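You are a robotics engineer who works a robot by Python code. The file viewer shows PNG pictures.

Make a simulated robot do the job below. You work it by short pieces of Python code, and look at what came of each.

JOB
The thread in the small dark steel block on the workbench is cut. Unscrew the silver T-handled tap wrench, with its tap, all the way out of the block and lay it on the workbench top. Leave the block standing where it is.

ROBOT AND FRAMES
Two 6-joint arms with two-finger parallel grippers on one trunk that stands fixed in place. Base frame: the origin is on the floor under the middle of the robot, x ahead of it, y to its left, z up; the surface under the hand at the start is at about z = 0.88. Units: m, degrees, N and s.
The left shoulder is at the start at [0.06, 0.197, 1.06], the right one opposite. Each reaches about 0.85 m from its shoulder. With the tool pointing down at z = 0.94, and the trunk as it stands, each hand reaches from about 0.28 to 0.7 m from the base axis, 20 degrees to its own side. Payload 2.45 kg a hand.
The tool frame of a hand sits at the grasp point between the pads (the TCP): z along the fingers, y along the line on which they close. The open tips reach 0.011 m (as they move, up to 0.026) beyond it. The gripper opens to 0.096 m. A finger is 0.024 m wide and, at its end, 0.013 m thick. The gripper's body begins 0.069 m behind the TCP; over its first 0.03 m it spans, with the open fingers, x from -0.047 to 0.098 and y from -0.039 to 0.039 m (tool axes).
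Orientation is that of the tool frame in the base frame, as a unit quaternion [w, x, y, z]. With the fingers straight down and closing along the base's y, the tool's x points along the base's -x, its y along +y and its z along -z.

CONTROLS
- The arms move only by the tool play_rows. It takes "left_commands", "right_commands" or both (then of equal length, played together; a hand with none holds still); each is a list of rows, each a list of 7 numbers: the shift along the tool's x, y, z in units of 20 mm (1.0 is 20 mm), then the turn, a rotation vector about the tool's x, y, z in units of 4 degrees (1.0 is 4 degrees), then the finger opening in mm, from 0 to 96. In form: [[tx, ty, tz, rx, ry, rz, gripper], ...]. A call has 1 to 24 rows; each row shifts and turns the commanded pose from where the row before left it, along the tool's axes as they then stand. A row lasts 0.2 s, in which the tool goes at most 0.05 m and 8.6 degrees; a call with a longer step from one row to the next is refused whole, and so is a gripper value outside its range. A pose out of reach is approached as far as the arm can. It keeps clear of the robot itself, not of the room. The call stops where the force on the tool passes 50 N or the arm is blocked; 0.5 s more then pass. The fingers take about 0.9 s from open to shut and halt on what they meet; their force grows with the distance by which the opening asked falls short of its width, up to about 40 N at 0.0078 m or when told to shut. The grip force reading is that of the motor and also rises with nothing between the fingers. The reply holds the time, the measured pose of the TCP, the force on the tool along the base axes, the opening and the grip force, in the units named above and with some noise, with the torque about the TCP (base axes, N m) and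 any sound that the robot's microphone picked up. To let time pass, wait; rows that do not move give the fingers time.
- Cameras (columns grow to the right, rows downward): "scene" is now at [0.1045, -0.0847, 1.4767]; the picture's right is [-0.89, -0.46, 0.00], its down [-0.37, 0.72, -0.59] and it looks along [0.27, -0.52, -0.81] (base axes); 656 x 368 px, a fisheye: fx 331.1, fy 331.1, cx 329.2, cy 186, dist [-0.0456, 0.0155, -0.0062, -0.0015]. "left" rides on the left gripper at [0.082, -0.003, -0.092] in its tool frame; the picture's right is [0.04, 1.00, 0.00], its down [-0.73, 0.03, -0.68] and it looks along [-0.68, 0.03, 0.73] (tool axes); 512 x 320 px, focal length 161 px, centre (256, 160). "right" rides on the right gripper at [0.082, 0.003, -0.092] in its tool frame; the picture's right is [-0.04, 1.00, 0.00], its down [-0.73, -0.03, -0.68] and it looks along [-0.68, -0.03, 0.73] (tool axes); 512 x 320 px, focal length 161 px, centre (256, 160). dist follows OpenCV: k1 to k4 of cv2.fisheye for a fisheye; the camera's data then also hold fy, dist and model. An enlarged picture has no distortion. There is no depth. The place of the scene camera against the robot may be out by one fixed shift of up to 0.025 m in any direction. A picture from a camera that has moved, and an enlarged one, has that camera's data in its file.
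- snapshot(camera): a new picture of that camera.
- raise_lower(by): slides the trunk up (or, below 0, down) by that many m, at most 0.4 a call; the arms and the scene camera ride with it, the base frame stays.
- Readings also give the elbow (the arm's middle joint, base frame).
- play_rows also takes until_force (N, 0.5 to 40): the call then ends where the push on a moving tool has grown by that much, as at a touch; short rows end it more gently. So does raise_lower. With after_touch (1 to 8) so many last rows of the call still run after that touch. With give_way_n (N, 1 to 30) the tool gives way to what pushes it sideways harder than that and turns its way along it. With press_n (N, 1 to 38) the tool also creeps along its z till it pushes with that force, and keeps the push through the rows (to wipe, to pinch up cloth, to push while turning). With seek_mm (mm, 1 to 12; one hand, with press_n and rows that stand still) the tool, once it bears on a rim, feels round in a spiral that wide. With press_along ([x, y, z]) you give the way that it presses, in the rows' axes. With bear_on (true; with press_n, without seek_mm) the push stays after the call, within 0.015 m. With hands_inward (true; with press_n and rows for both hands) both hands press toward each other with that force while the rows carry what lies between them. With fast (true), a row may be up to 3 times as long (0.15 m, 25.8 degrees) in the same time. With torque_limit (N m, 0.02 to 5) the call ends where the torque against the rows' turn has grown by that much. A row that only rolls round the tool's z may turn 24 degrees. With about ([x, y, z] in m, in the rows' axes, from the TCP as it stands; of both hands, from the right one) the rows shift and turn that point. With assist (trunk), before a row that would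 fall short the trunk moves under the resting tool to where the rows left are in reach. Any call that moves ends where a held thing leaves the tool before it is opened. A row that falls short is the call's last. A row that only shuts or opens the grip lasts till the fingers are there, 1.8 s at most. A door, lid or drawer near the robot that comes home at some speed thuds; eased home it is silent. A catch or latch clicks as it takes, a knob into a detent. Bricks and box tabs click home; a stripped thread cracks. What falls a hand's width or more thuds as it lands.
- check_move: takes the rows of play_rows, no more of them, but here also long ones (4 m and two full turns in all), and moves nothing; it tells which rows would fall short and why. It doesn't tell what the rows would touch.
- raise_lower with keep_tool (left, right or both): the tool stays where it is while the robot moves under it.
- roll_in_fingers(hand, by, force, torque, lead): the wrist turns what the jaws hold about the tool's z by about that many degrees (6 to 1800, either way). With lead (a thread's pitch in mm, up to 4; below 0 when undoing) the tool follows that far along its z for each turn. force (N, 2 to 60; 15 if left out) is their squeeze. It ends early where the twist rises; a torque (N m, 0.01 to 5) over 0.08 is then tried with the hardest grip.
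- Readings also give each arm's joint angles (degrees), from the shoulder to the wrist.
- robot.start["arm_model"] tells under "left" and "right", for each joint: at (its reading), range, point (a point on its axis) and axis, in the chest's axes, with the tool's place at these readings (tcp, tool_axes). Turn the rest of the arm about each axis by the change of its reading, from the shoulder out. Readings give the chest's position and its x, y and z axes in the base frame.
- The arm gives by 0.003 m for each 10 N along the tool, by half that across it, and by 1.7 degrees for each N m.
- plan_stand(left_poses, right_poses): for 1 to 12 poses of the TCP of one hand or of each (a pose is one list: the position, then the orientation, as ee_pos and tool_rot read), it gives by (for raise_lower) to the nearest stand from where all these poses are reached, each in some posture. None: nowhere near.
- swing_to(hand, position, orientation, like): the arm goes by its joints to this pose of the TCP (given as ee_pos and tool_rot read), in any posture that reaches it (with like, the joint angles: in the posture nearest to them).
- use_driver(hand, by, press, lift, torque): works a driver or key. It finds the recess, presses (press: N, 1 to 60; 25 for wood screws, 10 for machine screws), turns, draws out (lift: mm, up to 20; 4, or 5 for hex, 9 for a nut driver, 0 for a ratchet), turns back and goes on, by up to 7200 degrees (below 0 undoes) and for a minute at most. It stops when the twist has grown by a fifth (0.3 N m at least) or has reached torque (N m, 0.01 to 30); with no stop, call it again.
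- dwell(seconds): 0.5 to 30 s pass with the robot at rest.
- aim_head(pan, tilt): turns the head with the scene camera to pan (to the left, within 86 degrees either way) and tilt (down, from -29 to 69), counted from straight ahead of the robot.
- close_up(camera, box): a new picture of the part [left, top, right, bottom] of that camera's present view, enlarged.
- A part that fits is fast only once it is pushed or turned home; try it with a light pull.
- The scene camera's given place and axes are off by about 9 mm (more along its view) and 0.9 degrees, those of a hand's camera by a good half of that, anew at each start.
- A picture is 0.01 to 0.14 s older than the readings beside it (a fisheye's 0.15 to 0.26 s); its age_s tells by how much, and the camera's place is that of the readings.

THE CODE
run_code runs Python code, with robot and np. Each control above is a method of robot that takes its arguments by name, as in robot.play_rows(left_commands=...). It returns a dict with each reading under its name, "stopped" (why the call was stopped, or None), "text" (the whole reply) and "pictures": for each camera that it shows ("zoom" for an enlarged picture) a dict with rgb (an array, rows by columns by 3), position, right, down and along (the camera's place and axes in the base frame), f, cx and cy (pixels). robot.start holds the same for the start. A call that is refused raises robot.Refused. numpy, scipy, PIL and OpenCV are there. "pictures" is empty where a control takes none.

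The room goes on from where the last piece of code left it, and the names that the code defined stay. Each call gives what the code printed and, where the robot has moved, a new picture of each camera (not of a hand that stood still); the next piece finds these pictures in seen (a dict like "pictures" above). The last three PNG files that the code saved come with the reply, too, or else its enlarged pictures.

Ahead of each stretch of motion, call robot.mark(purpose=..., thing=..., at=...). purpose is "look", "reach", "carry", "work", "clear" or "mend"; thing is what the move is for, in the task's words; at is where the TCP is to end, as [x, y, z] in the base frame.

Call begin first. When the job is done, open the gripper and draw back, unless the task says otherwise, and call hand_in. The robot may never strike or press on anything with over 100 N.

Request:
begin()

```text
The code runs in /workdir/runs/start0.
time: 0.0
left_ee_pos: [0.3669, -0.0549, 1.2223]
left_tool_rot: [0.0, 0.0, 1.0, 0.0]
left_ft_force: [-0.2, -0.2, 1.0]
left_torque: [-0.04, -0.03, 0.01]
left_opening: 0.0963
left_grip_force: 0.1
left_joint angles: [-50.3, 28.8, 0.0, 68.5, -12.8, 98.2, 50.1]
left_elbow: [0.1825, 0.1537, 1.368]
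right_ee_pos: [0.341, -0.446, 1.1732]
right_tool_rot: [0.0, 0.0, 1.0, 0.0]
right_ft_force: [-0.5, 0.0, 0.1]
right_torque: [0.02, -0.01, 0.0]
right_opening: 0.0959
right_grip_force: 0.1
right_joint angles: [23.0, -1.8, 0.0, 85.6, -18.4, 88.2, -23.7]
right_elbow: [0.0854, -0.3219, 1.3698]
trunk travel left (down, up): [-0.535, 0.055]
chest position: [-0.0007, -0.001, 1.0586]
chest axes: [[1.0, -0.0004, -0.0004], [0.0004, 1.0, 0.0], [0.0004, 0.0, 1.0]]
head pan, tilt: [-62.6, 54.0]
at 0 s; pictures: scene, right, left
```

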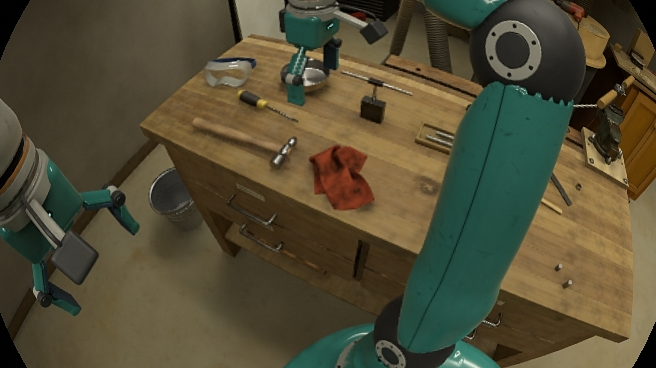

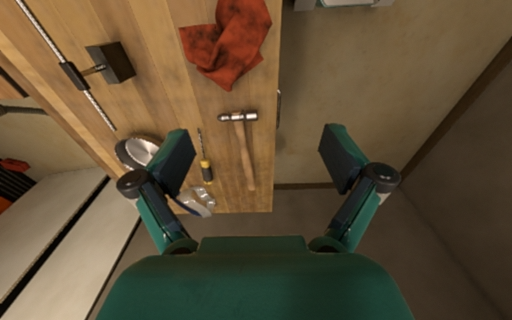

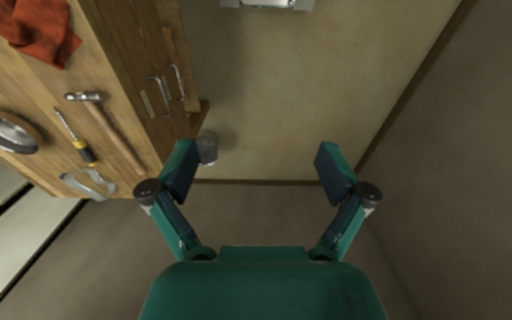

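```python
from PIL import Image
print(robot.start.keys())
for k,p in robot.start['pictures'].items():
    print(k,{a:(b if a!='rgb' else b.shape) for a,b in p.items()})
print(robot.start['arm_model'])
z1=robot.close_up(camera='scene',box=[325,55,435,135])
z2=robot.close_up(camera='right',box=[0,0,170,150])
for z in (z1,z2):
    print({a:(b if a!='rgb' else b.shape) for a,b in z['pictures']['zoom'].items()})
```

```text
dict_keys(['stopped', 'text', 'time', 'left_ee_pos', 'left_tool_rot', 'left_ft_force', 'left_torque', 'left_opening', 'left_grip_force', 'left_joint angles', 'left_elbow', 'right_ee_pos', 'right_tool_rot', 'right_ft_force', 'right_torque', 'right_opening', 'right_grip_force', 'right_joint angles', 'right_elbow', 'trunk travel left (down, up)', 'chest position', 'chest axes', 'head pan, tilt', 'pictures', 'arm_model'])
scene {'position': array([ 0.1045, -0.0847,  1.4767]), 'right': array([-8.881e-01, -4.596e-01,  3.000e-04]), 'down': array([-0.3722,  0.7187, -0.5873]), 'along': array([ 0.2697, -0.5217, -0.8094]), 'f': 331.1, 'cx': 329.2, 'cy': 186.0, 'fy': 331.1, 'dist': array([-0.0456,  0.0155, -0.0062, -0.0015]), 'model': 'fisheye', 'age_s': 0.259, 'rgb': (368, 656, 3)}
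right {'position': array([ 0.2596, -0.443 ,  1.2659]), 'right': array([ 4.030e-02,  9.992e-01, -7.000e-04]), 'down': array([ 0.7329, -0.0291,  0.6797]), 'along': array([ 0.6792, -0.0279, -0.7335]), 'f': 160.9, 'cx': 256.0, 'cy': 160.0, 'age_s': 0.138, 'rgb': (320, 512, 3)}
left {'position': array([ 0.2846, -0.0582,  1.3147]), 'right': array([-0.0387,  0.9992, -0.002 ]), 'down': array([0.7343, 0.0297, 0.6782]), 'along': array([ 0.6777,  0.0249, -0.7348]), 'f': 160.9, 'cx': 256.0, 'cy': 160.0, 'age_s': 0.119, 'rgb': (320, 512, 3)}
{'left': {'at': [-50.26, 28.78, 0.0, 68.46, -12.79, 98.19, 50.1], 'range': [[-129.0, 129.0], [-84.0, 118.0], [0.0, 0.0], [2.0, 147.0], [-164.0, 164.0], [-115.0, 115.0], [-172.0, 172.0]], 'point': [[0.0596, 0.143, -0.147], [0.0596, 0.1972, 0.0015], [0.0905, 0.1925, 0.097], [0.1824, 0.1531, 0.3119], [0.2431, 0.0926, 0.3592], [0.3661, -0.0548, 0.387], [0.3662, -0.0548, 0.317]], 'axis': [[-0.0004, 0.3429, 0.9394], [0.769, 0.6005, -0.2189], [0.0, 0.0, 0.0], [0.769, 0.6005, -0.2189], [-0.6342, 0.7598, -0.1434], [0.7677, 0.6408, 0.0001], [-0.0007, 0.0006, 1.0]], 'slides': [False, False, False, False, False, False, False], 'tcp': [0.3663, -0.0549, 0.1654], 'tool_axes': [[-1.0, 0.0009, -0.0007], [0.0009, 1.0, -0.0006], [0.0007, -0.0006, -1.0]]}, 'right': {'at': [22.97, -1.84, 0.0, 85.6, -18.4, 88.23, -23.68], 'range': [[-129.0, 129.0], [-84.0, 118.0], [0.0, 0.0], [2.0, 147.0], [-164.0, 164.0], [-115.0, 115.0], [-172.0, 172.0]], 'point': [[0.0596, -0.1429, -0.147], [0.0596, -0.1972, 0.0015], [0.0566, -0.2304, 0.0962], [0.0822, -0.3213, 0.3136], [0.1622, -0.3687, 0.3445], [0.3397, -0.4466, 0.3386], [0.3397, -0.4466, 0.2686]], 'axis': [[0.0004, 0.3429, -0.9394], [0.3902, 0.8649, 0.3158], [0.0, 0.0, 0.0], [0.3902, 0.8649, 0.3158], [0.9153, -0.4017, -0.0306],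 [0.4019, 0.9157, 0.0003], [0.0005, 0.0002, -1.0]], 'slides': [False, False, False, False, False, False, False], 'tcp': [0.3398, -0.4466, 0.117], 'tool_axes': [[-1.0, 0.0004, -0.0005], [0.0004, 1.0, 0.0002], [0.0005, 0.0002, -1.0]]}}
{'position': array([ 0.1045, -0.0847,  1.4767]), 'right': array([-8.881e-01, -4.596e-01,  3.000e-04]), 'down': array([-0.3722,  0.7187, -0.5873]), 'along': array([ 0.2697, -0.5217, -0.8094]), 'f': 1781.9, 'cx': 23.8, 'cy': 858.0, 'age_s': 0.259, 'rgb': (656, 656, 3)}
{'position': array([ 0.2596, -0.443 ,  1.2659]), 'right': array([ 4.030e-02,  9.992e-01, -7.000e-04]), 'down': array([ 0.7329, -0.0291,  0.6797]), 'along': array([ 0.6792, -0.0279, -0.7335]), 'f': 343.4, 'cx': 546.1, 'cy': 341.3, 'age_s': 0.138, 'rgb': (320, 512, 3)}
at 0 s; pictures: 002_zoom.png, 003_zoom.png
```

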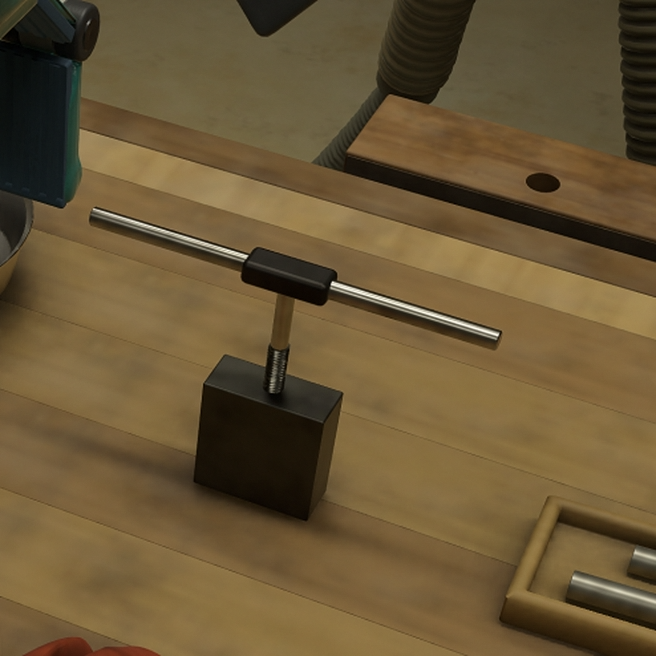

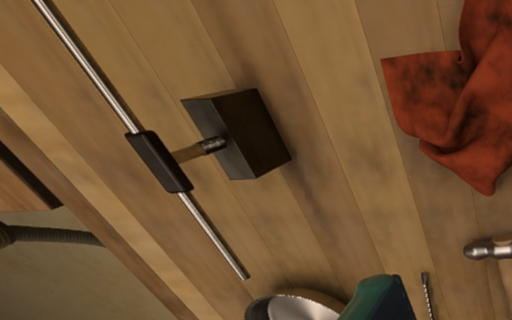

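```python
import cv2
from scipy.spatial.transform import Rotation as R
np.set_printoptions(precision=4,suppress=True)
def ray(p,u,v):
    if p.get('model')=='fisheye':
        K=np.array([[p['f'],0,p['cx']],[0,p['fy'],p['cy']],[0,0,1]])
        x,y=cv2.fisheye.undistortPoints(np.array([[[u,v]]],float),K,np.array(p['dist']))[0,0]
    else:
        x,y=(u-p['cx'])/p['f'],(v-p['cy'])/p['f']
    d=x*np.array(p['right'])+y*np.array(p['down'])+np.array(p['along'])
    return np.array(p['position']),d/np.linalg.norm(d)
def tri(*rs):
    A=np.zeros((3,3));b=np.zeros(3)
    for o,d in rs:
        M=np.eye(3)-np.outer(d,d);A+=M;b+=M@o
    X=np.linalg.solve(A,b)
    return X,[round(float(np.linalg.norm(np.cross(X-o,d))),4) for o,d in rs]
def onz(p,u,v,z):
    o,d=ray(p,u,v);return o+d*(z-o[2])/d[2]
def proj(p,X):
    q=np.array(X)-p['position'];c=np.array([q@p['right'],q@p['down'],q@p['along']])
    if p.get('model')=='fisheye':
        K=np.array([[p['f'],0,p['cx']],[0,p['fy'],p['cy']],[0,0,1]])
        return cv2.fisheye.distortPoints(np.array([[c[:2]/c[2]]]),K,np.array(p['dist']))[0,0]
    return np.array([p['cx']+p['f']*c[0]/c[2],p['cy']+p['f']*c[1]/c[2]])
S=z1['pictures']['zoom'];H=z2['pictures']['zoom']
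pairs={'bar end +x':((93,216),(246,277)),'hole':((274,391),(221,143)),'hub':((289,274),(158,161)),
'top near +x':((204,383),(255,178)),'top near -x':((323,423),(213,96)),'top far +x':((226,354),(230,180)),'top far -x':((343,393),(180,100)),
'bot near +x':((194,481),(291,159)),'bot near -x':((308,520),(256,88))}
for k,(a,b) in pairs.items():
    print(k,*tri(ray(S,*a),ray(H,*b)), onz(S,*a,.88),onz(H,*b,.88))
z3=robot.close_up(camera='right',box=[50,25,150,100])
z4=robot.close_up(camera='scene',box=[130,20,460,260])
Image.fromarray(robot.start['pictures']['scene']['rgb']).resize((1312,736),Image.LANCZOS).save('a.png')
Image.fromarray(z3['pictures']['zoom']['rgb']).resize((1024,640),Image.LANCZOS).save('b.png')
Image.fromarray(z4['pictures']['zoom']['rgb']).save('c.png')
```

```text
bar end +x [ 0.3907 -0.6877  1.0282] [0.0078, 0.0078] [ 0.4731 -0.8817  0.88  ] [ 0.4869 -0.8448  0.88  ]
hole [ 0.3232 -0.7572  0.9027] [0.0081, 0.0081] [ 0.3253 -0.7899  0.88  ] [ 0.3343 -0.7712  0.88  ]
hub [ 0.3244 -0.7658  0.9632] [0.0062, 0.0062] [ 0.3555 -0.8833  0.88  ] [ 0.3477 -0.8474  0.88  ]
top near +x [ 0.3491 -0.7274  0.9213] [0.008, 0.008] [ 0.3596 -0.7792  0.88  ] [ 0.3679 -0.7576  0.88  ]
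top near -x [ 0.287  -0.7268  0.9188] [0.0075, 0.0075] [ 0.2939 -0.7785  0.88  ] [ 0.2965 -0.7522  0.88  ]
top far +x [ 0.3514 -0.7589  0.9149] [0.0086, 0.0086] [ 0.3589 -0.8056  0.88  ] [ 0.3688 -0.7856  0.88  ]
top far -x [ 0.2911 -0.7718  0.9016] [0.0069, 0.0069] [ 0.2934 -0.8046  0.88  ] [ 0.2983 -0.785   0.88  ]
bot near +x [ 0.3482 -0.7247  0.8625] [0.0081, 0.0081] [ 0.3341 -0.7097  0.88  ] [ 0.3514 -0.7093  0.88  ]
bot near -x [ 0.2882 -0.7328  0.8527] [0.0078, 0.0078] [ 0.2743 -0.7099  0.88  ] [ 0.2923 -0.7089  0.88  ]
at 0 s; pictures: a.png, b.png, c.png
```

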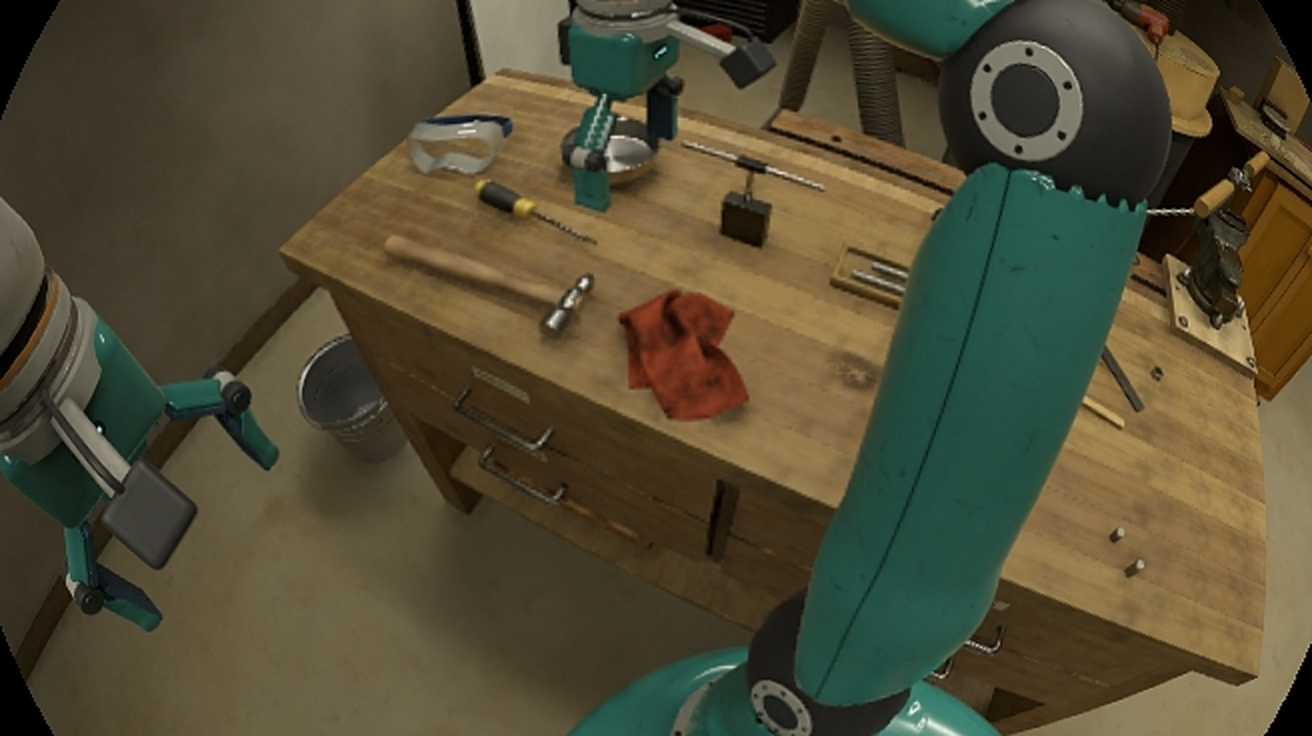

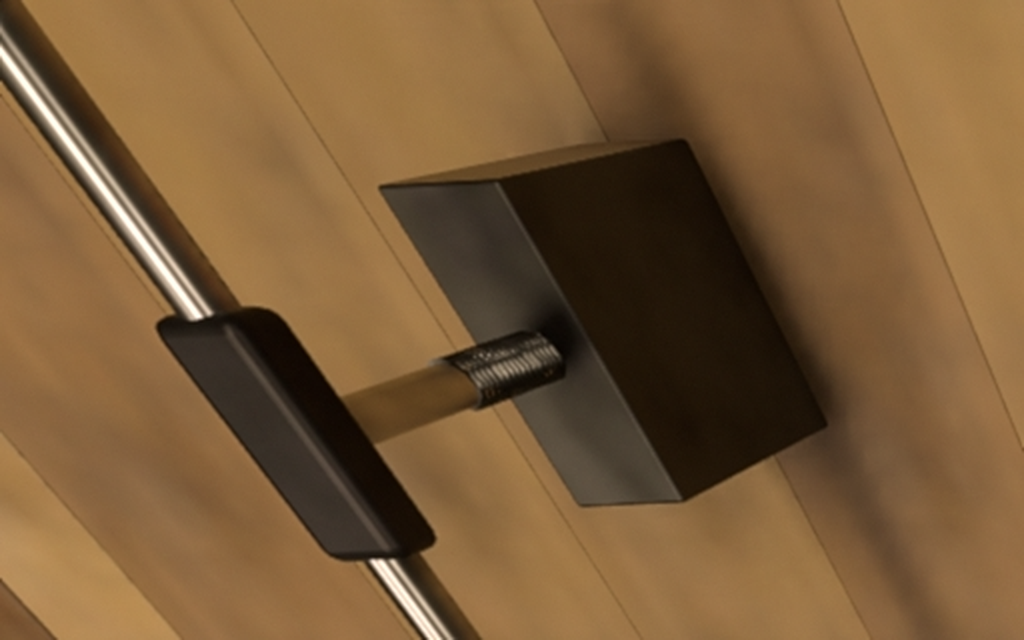

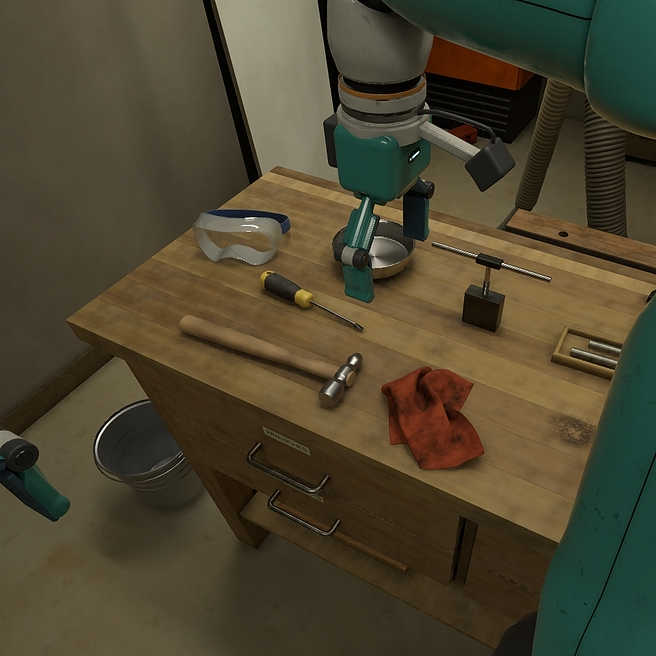

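```python
for z in (0.97,0.99,1.0):
    a=onz(S,93,216,z);b=onz(S,499,339,z);print(z,a,b,np.linalg.norm(a-b),np.degrees(np.arctan2(*(a-b)[[1,0]])))
    a=onz(H,246,277,z);b=onz(H,38,0,z);print('  H',a,b,onz(H,158,161,z),np.degrees(np.arctan2(*(a-b)[[1,0]])))
R0=R.from_quat([0,1,0,0])
def Rz(yaw): return R.from_euler('z',yaw,degrees=True)*R0
def q(Rm):
    x,y,z,w=Rm.as_quat();return [float(w),float(x),float(y),float(z)]
def rot(qq): return R.from_quat([qq[1],qq[2],qq[3],qq[0]])
for y in (-0.72,-0.735,-0.75):
  for z in (0.99,1.03,1.07):
    r=robot.plan_stand(right_poses=[[0.322,y,z]+q(Rz(0))]);print(y,z,r['text'])
d=np.array([0.26,-0.92,-0.1]);d/=np.linalg.norm(d);yv=np.cross(d,[0,0,1]);yv/=np.linalg.norm(yv);xv=np.cross(yv,d)
print(robot.plan_stand(left_poses=[[0.32,-0.72,0.91]+q(R.from_matrix(np.c_[xv,yv,d]))])['text'])
AM=robot.start['arm_model']['right']
def fk(j):
    Rm=np.eye(3);t=np.zeros(3)
    for i in range(7):
        ax=np.array(AM['axis'][i])
        if not ax.any():continue
        Ri=R.from_rotvec(ax/np.linalg.norm(ax)*np.radians(j[i]-AM['at'][i])).as_matrix();p=np.array(AM['point'][i])
        t=t+Rm@(p-Ri@p);Rm=Rm@Ri
    return Rm@np.array(AM['tcp'])+t,Rm@np.array(AM['tool_axes']).T
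from scipy.optimize import least_squares
def ik(P,Rm,cz=1.0586,j0=None):
    j0=np.array(AM['at'] if j0 is None else j0)
    def f(j):
        p,M=fk(j);return np.r_[p+[0,0,cz]-P,0.2*(R.from_matrix(M)*Rm.inv()).as_rotvec(),1e-3*j[2]]
    s=least_squares(f,j0);return s.x.round(1),round(float(np.linalg.norm(s.fun)),4)
for cz in (1.0586,1.11):
  for y in (-0.72,-0.735,-0.75):
    for z in (0.99,1.03,1.07):print(cz,y,z,*ik(np.array([0.322,y,z]),Rz(0),cz))
```

```text
0.97 [ 0.4175 -0.7615  0.97  ] [ 0.2166 -0.7623  0.97  ] 0.20088830586086118 0.23756603375143764
  H [ 0.4339 -0.7511  0.97  ] [ 0.2367 -0.7535  0.97  ] [ 0.3272 -0.7531  0.97  ] 0.689316058411292
0.99 [ 0.4052 -0.7348  0.99  ] [ 0.2122 -0.7356  0.99  ] 0.1929590259768722 0.23756603375145122
  H [ 0.4221 -0.7303  0.99  ] [ 0.2383 -0.7325  0.99  ] [ 0.3226 -0.7321  0.99  ] 0.6893160584112957
1.0 [ 0.399  -0.7214  1.    ] [ 0.21   -0.7222  1.    ] 0.18899438603487773 0.23756603375147528
  H [ 0.4163 -0.7199  1.    ] [ 0.239 -0.722  1.   ] [ 0.3203 -0.7217  1.    ] 0.6893160584112796
-0.72 0.99 by: None
-0.72 1.03 by: None
-0.72 1.07 by: None
-0.735 0.99 by: None
-0.735 1.03 by: None
-0.735 1.07 by: None
-0.75 0.99 by: None
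-0.75 1.03 by: None
-0.75 1.07 by: None
by: None
1.0586 -0.72 0.99 [ 59.1  38.5  -0.   42.2 -10.3  82.1 -59.3] 0.0
1.0586 -0.72 1.03 [ 58.3  39.5  -0.   32.2 -10.4  91.  -60.1] 0.0
1.0586 -0.72 1.07 [ 57.5  44.8   0.   13.1 -11.  104.  -61.9] 0.0035
1.0586 -0.735 0.99 [ 59.9  44.2  -0.   30.1  -9.9  88.2 -61.1] 0.0
1.0586 -0.735 1.03 [ 59.1  48.5  -0.   13.1 -10.4 100.2 -62.7] 0.0029
1.0586 -0.735 1.07 [ 58.3  44.9   0.   13.2 -10.8 101.9 -62.6] 0.0121
1.0586 -0.75 0.99 [ 60.7  52.1   0.   13.2  -9.8  96.1 -63.4] 0.0043
1.0586 -0.75 1.03 [ 59.9  48.6  -0.   13.1 -10.2  98.2 -63.3] 0.0117
1.0586 -0.75 1.07 [ 59.1  45.   -0.   13.1 -10.6  99.9 -63.2] 0.0208
1.11 -0.72 0.99 [ 60.1  39.9  -0.   49.3 -10.3  73.5 -58.7] 0.0
1.11 -0.72 1.03 [ 59.4  38.6   0.   44.2 -10.2  80.  -59.1] 0.0
1.11 -0.72 1.07 [ 58.6  38.9  -0.   35.8 -10.3  88.1 -59.8] 0.0
1.11 -0.735 0.99 [ 60.9  44.2  -0.   40.3  -9.8  78.  -60.3] 0.0
1.11 -0.735 1.03 [ 60.1  43.8  -0.   33.2  -9.9  85.5 -60.9] 0.0
1.11 -0.735 1.07 [ 59.4  49.5   0.   13.2 -10.2  99.6 -62.7] 0.0006
1.11 -0.75 0.99 [ 61.6  50.7   0.   26.2  -9.4  85.3 -62.3] 0.0
1.11 -0.75 1.03 [ 60.9  53.2   0.   13.   -9.7  95.5 -63.4] 0.0025
1.11 -0.75 1.07 [ 60.1  49.6   0.   13.1 -10.   97.6 -63.3] 0.0094
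at 0 s; pictures: scene
```

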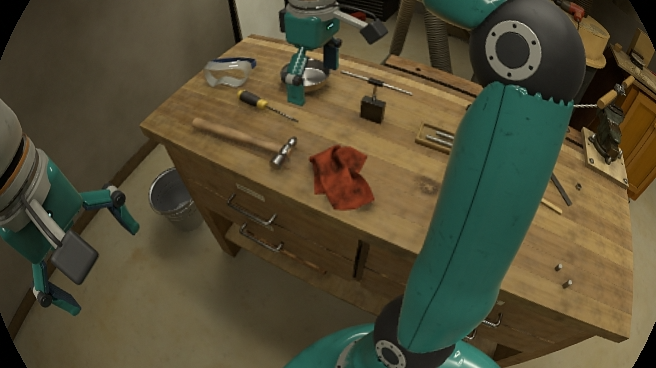

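```python
def rows_from(poses,P0,R0_,grip):
    rows=[];P=np.array(P0,float);Rc=R0_
    for i,(Pn,Rn) in enumerate(poses):
        t=Rc.inv().apply(np.array(Pn)-P)/0.02
        r=np.degrees((Rc.inv()*Rn).as_rotvec())/4
        g=grip[i] if hasattr(grip,'__len__') else grip
        rows.append([float(v) for v in (*t,*r,g)]);P=np.array(Pn,float);Rc=Rn
    return rows
Ps=np.array(robot.start['right_ee_pos'])
for tgt in ([0.322,-0.66,1.05],[0.322,-0.69,1.03],[0.322,-0.71,0.99],[0.322,-0.725,0.99],[0.322,-0.725,1.03],[0.322,-0.74,0.98],[0.322,-0.755,0.97]):
    n=12
    poses=[(Ps+(np.array(tgt)-Ps)*(i+1)/n,Rz(0)) for i in range(n)]
    r=robot.check_move(right_commands=rows_from(poses,Ps,R0,60));print(tgt,r['text'])
    print('   ',robot.plan_stand(right_poses=[tgt+q(Rz(0))])['text'])
z5=robot.close_up(camera='left',box=[0,70,170,210])
z6=robot.close_up(camera='right',box=[150,95,290,225])
Image.fromarray(z5['pictures']['zoom']['rgb']).resize((1024,640),Image.LANCZOS).save('a.png')
Image.fromarray(z6['pictures']['zoom']['rgb']).resize((1024,640),Image.LANCZOS).save('b.png')
```

```text
[0.322, -0.66, 1.05] every row is in reach
    by: 0.0
[0.322, -0.69, 1.03] every row is in reach
    by: 0.0
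[0.322, -0.71, 0.99] every row is in reach
    by: None
[0.322, -0.725, 0.99] every row is in reach
    by: None
[0.322, -0.725, 1.03] every row is in reach
    by: None
[0.322, -0.74, 0.98] every row is in reach
    by: None
[0.322, -0.755, 0.97] right hand would fall short: row 12 (row 12: the arm is stretched; short by 0.01 m and 0.0 degrees; the last pose is in reach with the trunk moved by 0.05 m; with assist the robot looks for a place from which the rows are in reach)
    by: None
at 0 s; pictures: scene, a.png, b.png
```

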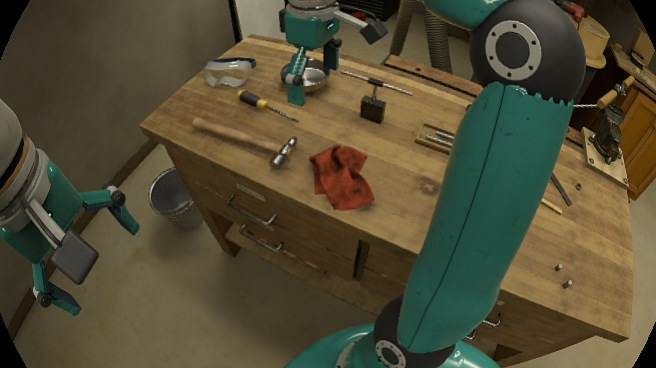

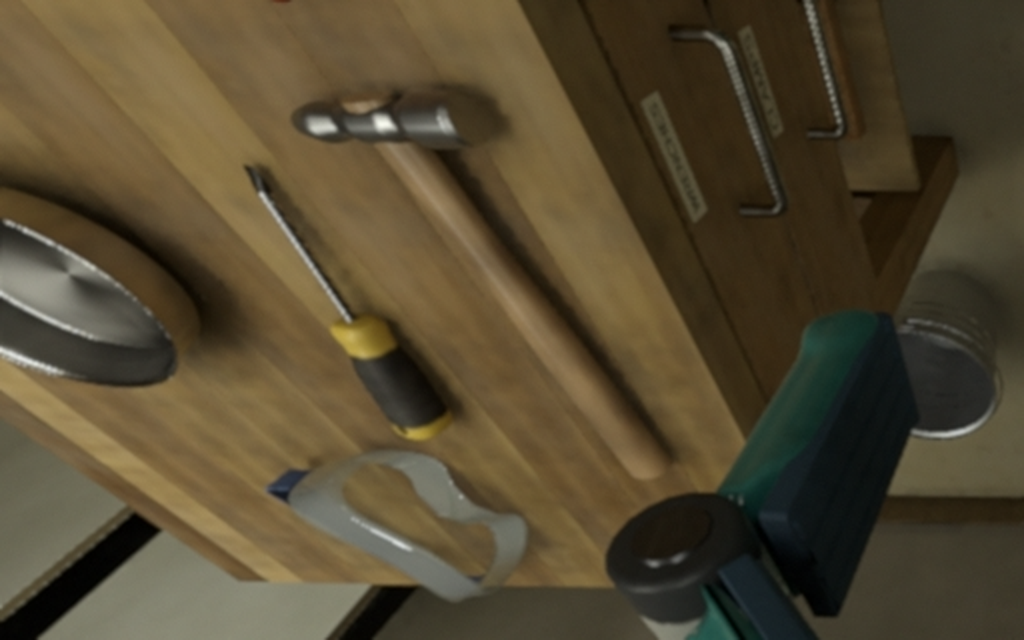

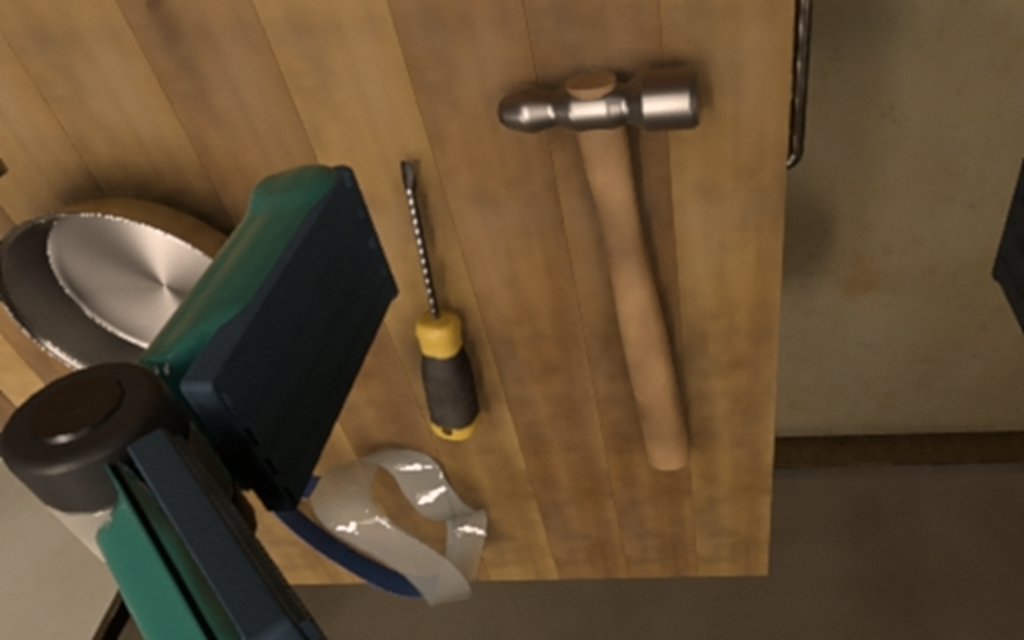

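```python
L5=z5['pictures']['zoom'];R6=z6['pictures']['zoom'];S4=z4['pictures']['zoom']
for k,(a,b,c) in {'sd tip':((251,166),(408,162),(362,329)),'sd neck':((351,320),(435,316),(312,302)),'ball':((294,119),(499,111),(359,353))}.items():
    X,e=tri(ray(L5,a[0]/2,a[1]/2),ray(R6,b[0]/2,b[1]/2));print(k,X,e,proj(S4,X),c)
print(onz(R6,768/2,575/2,.88),onz(S4,66,320,.88))
print(proj(S4,robot.start['right_ee_pos']))
```

```text
sd tip [ 0.496  -0.6117  0.881 ] [0.0057, 0.0057] [348.9132 325.7495] (362, 329)
sd neck [ 0.6079 -0.6247  0.8866] [0.0054, 0.0054] [297.0965 298.1626] (312, 302)
ball [ 0.4608 -0.5507  0.8923] [0.0055, 0.0055] [347.0494 351.3662] (359, 353)
[ 0.9485 -0.3965  0.88  ] [ 0.9266 -0.4057  0.88  ]
[366.5147 254.287 ]
at 0 s; pictures: none, as the robot has not moved
```

```python
def show(r):
    Rm=rot(r['right_tool_rot']);e=(Rm*R0.inv()).as_euler('ZYX',degrees=True)
    print('t',r['time'],'stop',r['stopped'],'pos',r['right_ee_pos'],'yaw/tilt',e.round(2),'F',r['right_ft_force'],'T',r['right_torque'],'open',r['right_opening'],'gf',r['right_grip_force'],'j',r['right_joint angles'],'cz',r['chest position'][2])
robot.mark(purpose='reach',thing='tap wrench',at=[0.322,-0.73,0.99])
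r=robot.raise_lower(by=0.05,keep_tool='right');show(r)
P=np.array(r['right_ee_pos']);Rc=rot(r['right_tool_rot'])
T=np.array([0.325,-0.675,1.075]);n=10
s=[(1-np.cos(np.pi*(i+1)/n))/2*0.6+0.4*(i+1)/n for i in range(n)]
n=12
poses=[(P+(T-P)*(i+1)/n,Rz(-96*(i+1)/n)) for i in range(n)]
rows=rows_from(poses,P,Rc,[96-3*(i+1) for i in range(n)])
c=robot.check_move(right_commands=rows);print(c['text'])
if 'every row' in c['text']:
    r=robot.play_rows(right_commands=rows);show(r);r1=r
    print(r['text'])
```

```text
t 1.5 stop None pos [0.3407, -0.4461, 1.1727] yaw/tilt [0.   0.11 0.  ] F [-1.3, 0.4, 0.4] T [0.03, -0.03, 0.0] open 0.0959 gf 0.0 j [25.9, -1.8, 0.0, 95.1, -18.4, 78.3, -23.5] cz 1.1083
every row is in reach
t 5.1 stop None pos [0.3259, -0.6766, 1.0774] yaw/tilt [-96.     0.33   0.14] F [-0.3, 0.8, -0.7] T [0.04, 0.02, -0.01] open 0.0593 gf 0.1 j [55.6, 27.7, 0.0, 56.4, -11.0, 79.4, 40.9] cz 1.1083
time: 5.1
left_ee_pos: [0.3682, -0.0564, 1.2724]
left_tool_rot: [0.0, 0.0, 1.0, 0.0]
left_ft_force: [-1.1, 0.0, 0.4]
left_torque: [-0.01, 0.01, -0.04]
left_opening: 0.0963
left_grip_force: 0.0
left_joint angles: [-50.3, 28.9, 0.0, 68.2, -12.8, 98.3, 50.1]
left_elbow: [0.1821, 0.1521, 1.4202]
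right_ee_pos: [0.3259, -0.6766, 1.0774]
right_tool_rot: [-0.001, 0.743, 0.669, 0.003]
right_ft_force: [-0.3, 0.8, -0.7]
right_torque: [0.04, 0.02, -0.01]
right_opening: 0.0593
right_grip_force: 0.1
right_joint angles: [55.6, 27.7, 0.0, 56.4, -11.0, 79.4, 40.9]
right_elbow: [0.1648, -0.4387, 1.3192]
right joints allow a turn about the tool's z of: [130.0, -210.0]
trunk travel left (down, up): [-0.585, 0.005]
chest position: [-0.0, 0.0003, 1.1083]
chest axes: [[1.0, -0.0002, -0.0005], [0.0002, 1.0, 0.0002], [0.0005, -0.0002, 1.0]]
head pan, tilt: [-62.6, 54.0]
at 5 s; pictures: scene, right, left
```

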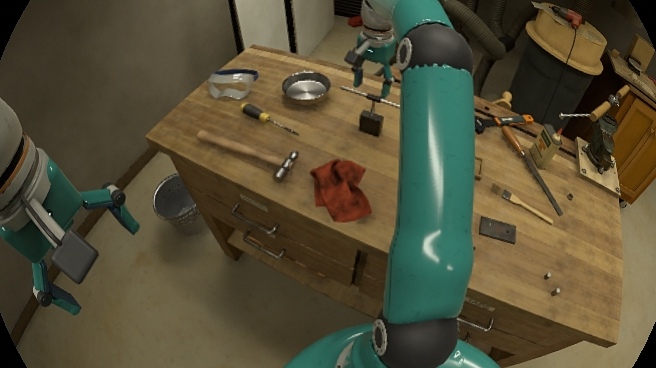

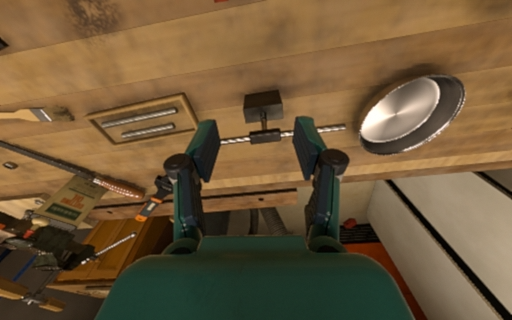

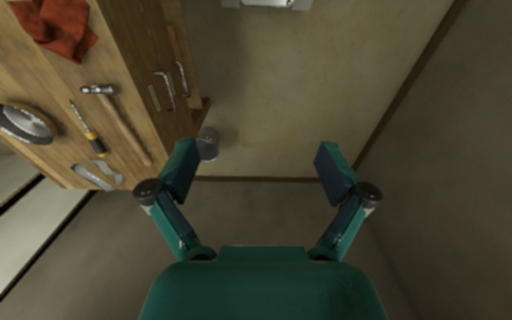

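```python
def zoom(cam,box,name=None,k=2):
    z=robot.close_up(camera=cam,box=box);p=z['pictures']['zoom']
    if name:
        im=Image.fromarray(p['rgb']);im.resize((int(im.width*k),int(im.height*k)),Image.LANCZOS).save(name)
    return p
A1=zoom('right',[210,84,318,152],'a.png')
A2=zoom('right',[170,70,362,190],'b.png')
A3=zoom('scene',[330,50,420,140],'c.png',1)
for p in (A1,A2,A3):print({a:(b if a!='rgb' else b.shape) for a,b in p.items()})
```

```text
{'position': array([ 0.338 , -0.5956,  1.1707]), 'right': array([ 0.9892, -0.1466,  0.0044]), 'down': array([-0.111 , -0.7294,  0.675 ]), 'along': array([-0.0958, -0.6682, -0.7378]), 'f': 757.4, 'cx': 218.4, 'cy': 357.6, 'age_s': 0.134, 'rgb': (320, 512, 3)}
{'position': array([ 0.338 , -0.5956,  1.1707]), 'right': array([ 0.9892, -0.1466,  0.0044]), 'down': array([-0.111 , -0.7294,  0.675 ]), 'along': array([-0.0958, -0.6682, -0.7378]), 'f': 429.2, 'cx': 229.3, 'cy': 240.0, 'age_s': 0.134, 'rgb': (320, 512, 3)}
{'position': array([ 0.1046, -0.0849,  1.5265]), 'right': array([-0.888 , -0.4598,  0.0003]), 'down': array([-0.3723,  0.7188, -0.5872]), 'along': array([ 0.2697, -0.5215, -0.8095]), 'f': 2091.6, 'cx': 9.2, 'cy': 948.3, 'age_s': 0.255, 'rgb': (656, 656, 3)}
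at 5 s; pictures: a.png, b.png, c.png
```

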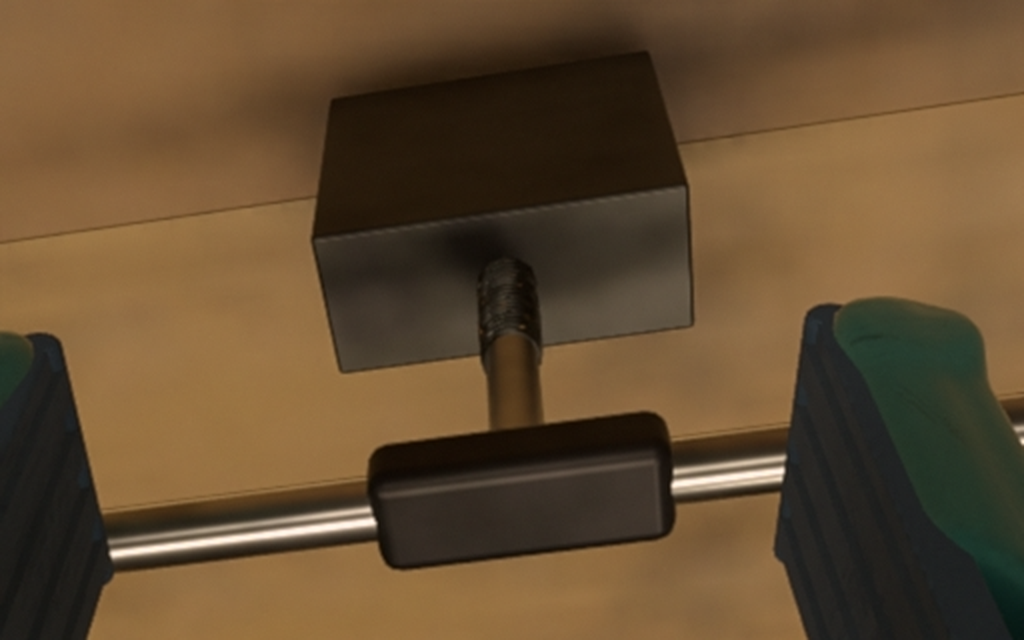

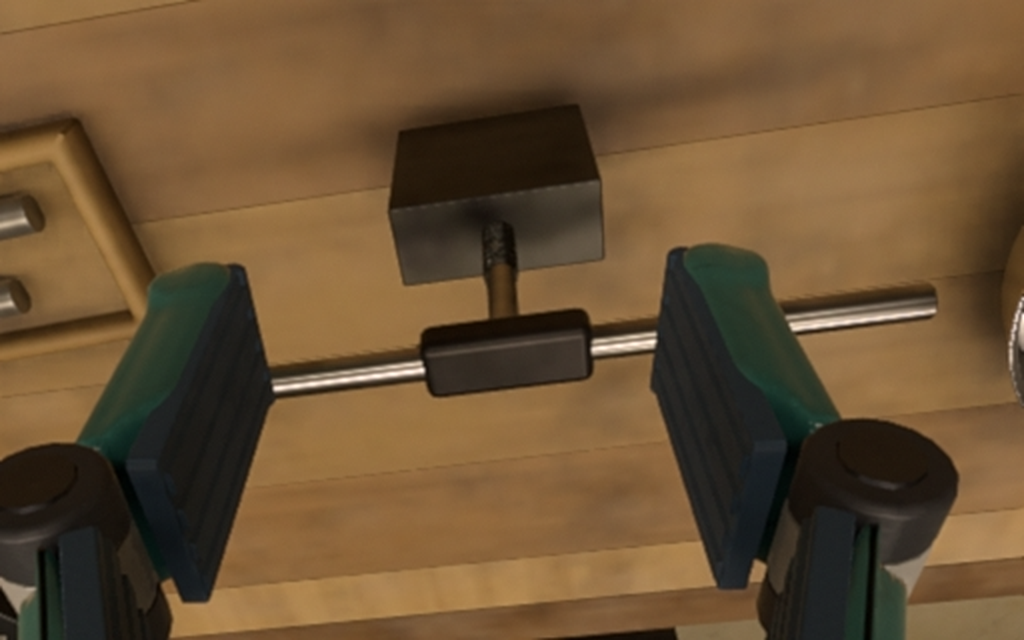

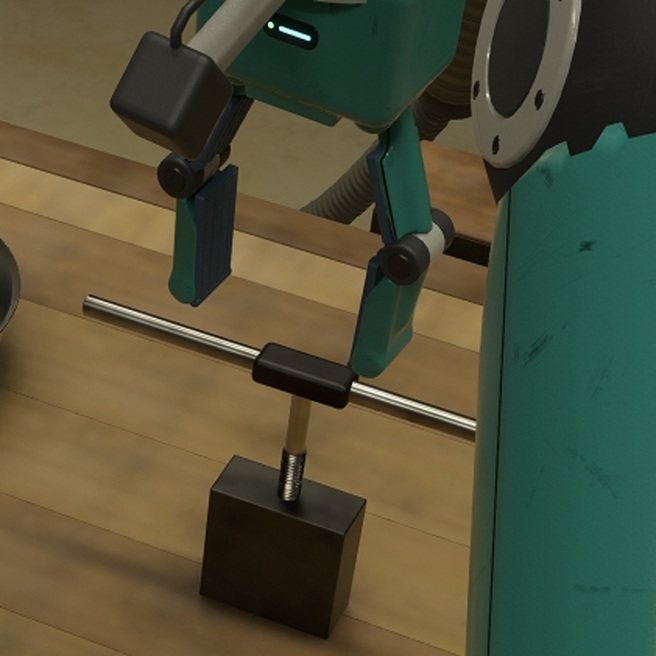

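```python
H3=z3['pictures']['zoom']
obs0={'tn+':(681,501),'tn-':(498,181),'tf+':(578,505),'tf-':(379,186),'bn+':(828,426),'bn-':(686,139)}
obs1={'tn+':(688,185),'tn-':(312,238),'tf+':(694,325),'tf-':(340,373),'bn+':(648,51),'bn-':(331,99)}
for k in obs0:
    print(k,*tri(ray(H3,*np.array(obs0[k])/2),ray(A1,*np.array(obs1[k])/2)))
print('hub top',*tri(ray(H3,265/2,440/2),ray(A1,524/2,513/2)))
print('hub mid',*tri(ray(H3,296/2,434/2),ray(A1,522/2,490/2)))
print('bar end',*tri(ray(H,246,277),ray(A2,937/2,301/2)))
```

```text
tn+ [ 0.3562 -0.6998  0.9462] [0.0073, 0.0073]
tn- [ 0.2975 -0.7051  0.9367] [0.0067, 0.0067]
tf+ [ 0.3571 -0.7266  0.9416] [0.0073, 0.0073]
tf- [ 0.2972 -0.7327  0.9323] [0.0063, 0.0063]
bn+ [ 0.3565 -0.6996  0.8879] [0.007, 0.007]
bn- [ 0.2978 -0.7034  0.8801] [0.0069, 0.0069]
hub top [ 0.3272 -0.723   0.9975] [0.0076, 0.0076]
hub mid [ 0.3274 -0.722   0.9928] [0.0073, 0.0073]
bar end [ 0.4057 -0.689   1.0319] [0.0072, 0.0072]
at 5 s; pictures: none, as the robot has not moved
```

```python
F1=zoom('right',[180,108,300,190],'a.png')
F2=zoom('right',[230,108,350,190],'b.png')
def camM(p):
    M=np.c_[p['right'],p['down'],p['along']];return R.from_matrix(M).as_matrix()
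# nominal camera-in-tool
p0=robot.start['pictures']['right']
for p,rr in ((p0,robot.start),(A1,r1)):
    Rt=rot(rr['right_tool_rot']).as_matrix()
    print(Rt.T@(p['position']-np.array(rr['right_ee_pos'])));print(Rt.T@camM(p))
print(r1['right_tool_rot'],r1['right_ee_pos'],repr(A1['position'].tolist()))
```

```text
[ 0.0814  0.003  -0.0927]
[[-0.0403 -0.7329 -0.6791]
 [ 0.9992 -0.0291 -0.0279]
 [ 0.0007 -0.6797  0.7335]]
[ 0.0824  0.0038 -0.0928]
[[-0.0424 -0.7331 -0.6788]
 [ 0.9991 -0.0325 -0.0273]
 [-0.0021 -0.6794  0.7338]]
[-0.001, 0.743, 0.669, 0.003] [0.3259, -0.6766, 1.0774] [0.338, -0.5956, 1.1707]
at 5 s; pictures: a.png, b.png
```

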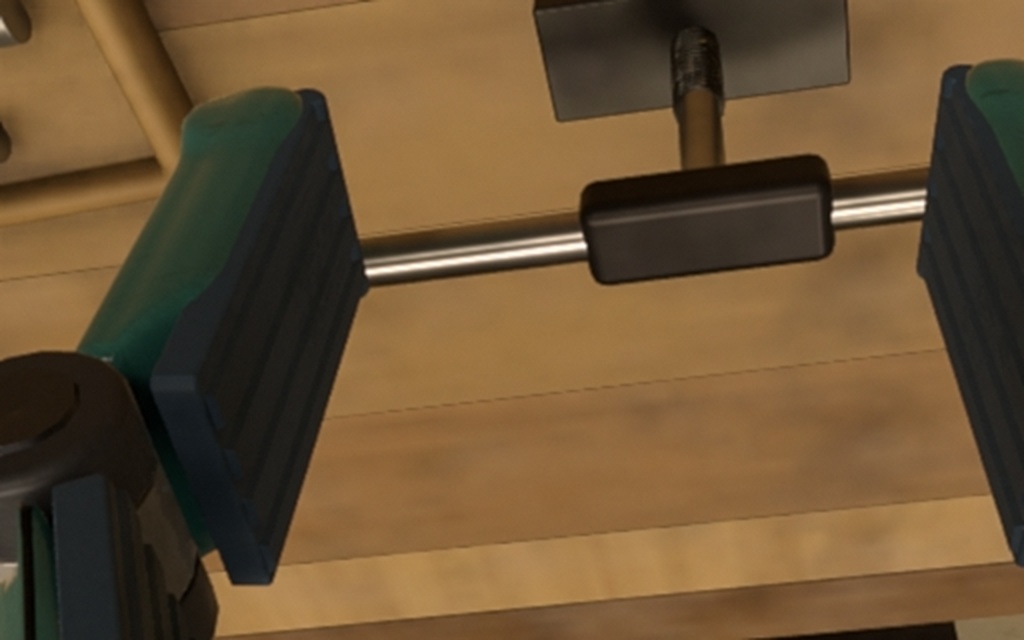

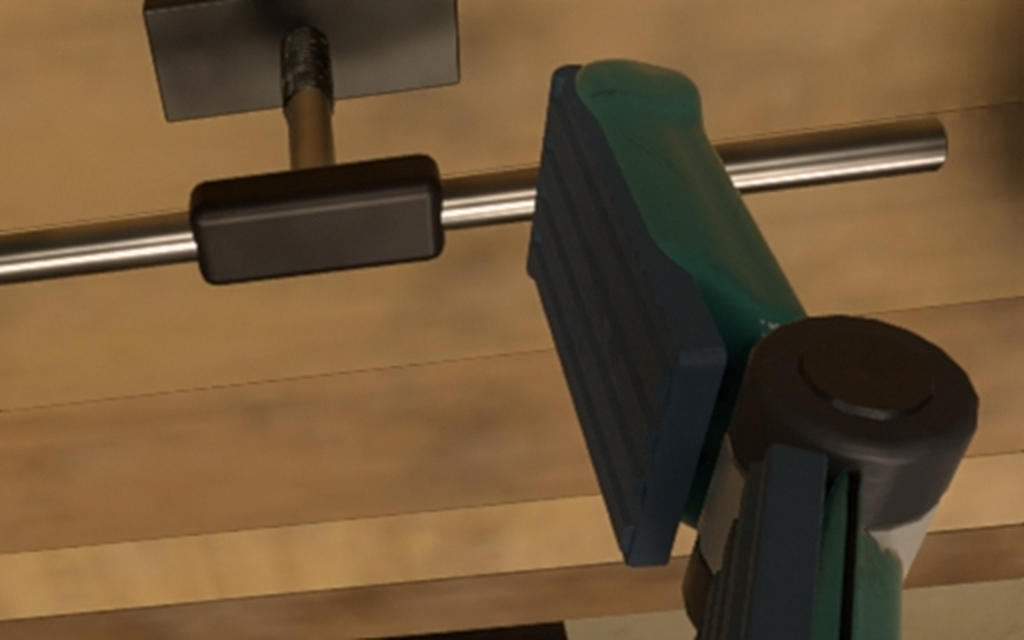

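```python
Ct=np.array([0.082,0.003,-0.0925]);CM=R.from_matrix(np.array([[-0.0413,-0.733,-0.679],[0.9991,-0.0305,-0.0277],[-0.0005,-0.6795,0.7336]])).as_matrix()
def corr(p,x):
    M=camM(p);Mt=M@CM.T
    M2=M@R.from_rotvec(x[3:6]).as_matrix()
    o=dict(p);o['position']=p['position']+Mt@x[:3];o['right'],o['down'],o['along']=M2.T
    return o
def toolcam(p,x):
    o=dict(p);o['position']=Ct;o['right'],o['down'],o['along']=CM.T
    return corr(o,x)
def corner(b,k):
    cx,cy,z0,yaw,L,W,Ht=b
    v=np.array([L/2*(1 if k[2]=='+' else -1),W/2*(1 if k[1]=='n' else -1),Ht if k[0]=='t' else 0])
    return R.from_euler('z',yaw).apply(v)+[cx,cy,z0]
views=[(H3,obs0),(A1,obs1)]
pads=[(F1,(1,-1,0),(324,90)),(F1,(-1,-1,0),(369,288)),(F1,(1,-1,1),(195,383)),(F1,(-1,-1,1),(270,585)),
      (F2,(1,1,0),(555,66)),(F2,(-1,1,0),(526,270)),(F2,(1,1,1),(680,357)),(F2,(-1,1,1),(627,566))]
def res(x):
    o=[]
    for p,ob in views:
        pc=corr(p,x)
        for k,uv in ob.items():
            X=corner(x[6:13],k);dist=(X-pc['position'])@pc['along']
            o+=list((proj(pc,X)-np.array(uv)/2)/p['f']*dist/0.0005)
    for p,(sx,sy,top),uv in pads:
        pc=toolcam(p,x);X=np.array([sx*x[13],sy*x[16],x[15] if top else x[14]]);dist=(X-pc['position'])@pc['along']
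        o+=list((proj(pc,X)-np.array(uv)/2)/p['f']*dist/0.0003)
    o+=list(x[:3]/0.004)+list(x[3:6]/0.008)+[(x[16]-0.0297)/0.0007,(x[13]-0.012)/0.001]
    return np.array(o)
x0=np.r_[np.zeros(6),0.322,-0.72,0.88,0,0.06,0.03,0.055,0.012,0.02,-0.02,0.0297]
s=least_squares(res,x0,x_scale=0.01);X1=s.x;print(X1,np.degrees(X1[3:6]));print(s.fun.round(1));print(np.sqrt(np.diag(np.linalg.inv(s.jac.T@s.jac))))
a,b=corr(H3,X1),corr(A1,X1)
print('hub top',*tri(ray(a,265/2,440/2),ray(b,524/2,513/2)))
print('hub mid',*tri(ray(a,296/2,434/2),ray(b,522/2,490/2)))
```

```text
[-0.0131  0.0004  0.      0.0092 -0.004  -0.0027  0.3316 -0.7209  0.8816
 -0.0003  0.0593  0.024   0.0594  0.0116  0.0169 -0.0255  0.0301] [ 0.525  -0.2275 -0.1562]
[ 0.3 -0.  -0.6 -0.5 -0.1  0.2 -0.5 -0.2 -0.   0.1  0.7  0.7 -0.1 -0.4
 -0.  -0.2 -0.3 -0.2  0.2 -0.5  0.   0.5  0.2  0.5 -2.   0.  -2.1 -1.4
  1.8 -0.5  2.5  1.4  1.8  0.3  2.6 -1.3 -2.1 -0.2 -2.3  1.8 -3.3  0.1
  0.   1.1 -0.5 -0.3  0.6 -0.4]
[0.001  0.0004 0.004  0.0032 0.0038 0.0026 0.0006 0.0015 0.0053 0.0062
 0.0006 0.0004 0.0009 0.0002 0.0041 0.004  0.0004]
hub top [ 0.3312 -0.7218  1.0063] [0.0006, 0.0006]
hub mid [ 0.3314 -0.7215  1.001 ] [0.0002, 0.0002]
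at 5 s; pictures: none, as the robot has not moved
```

```python
Pc=T.copy();Rcmd=Rz(-96)
T2=np.array([0.3314,-0.7212,1.046]);n=10
P=np.array(r['right_ee_pos']);Rc=rot(r['right_tool_rot'])
poses=[(P+(T2-P)*(i+1)/n,Rz(-96-84*(i+1)/n)) for i in range(n)]
rows=rows_from(poses,Pc,Rcmd,[60-2.4*(i+1) for i in range(n)])
c=robot.check_move(right_commands=rows);print(c['text'])
robot.mark(purpose='reach',thing='tap wrench',at=[0.3314,-0.7212,1.008])
if 'every row' in c['text']:
    r=robot.play_rows(right_commands=rows);show(r);r2=r
    B1=zoom('right',[195,45,323,145],'a.png')
    B2=zoom('right',[190,105,326,195],'b.png')
    B3=zoom('scene',[330,55,420,145],'c.png',1)
```

```text
every row is in reach
t 7.6 stop None pos [0.3312, -0.7229, 1.0501] yaw/tilt [-180.     -0.11   -0.11] F [0.3, 0.0, 0.9] T [-0.03, 0.03, 0.01] open 0.0363 gf 0.0 j [58.2, 41.5, 0.0, 34.0, -10.4, 87.5, 120.7] cz 1.1083
at 8 s; pictures: scene, right, a.png, b.png, c.png
```

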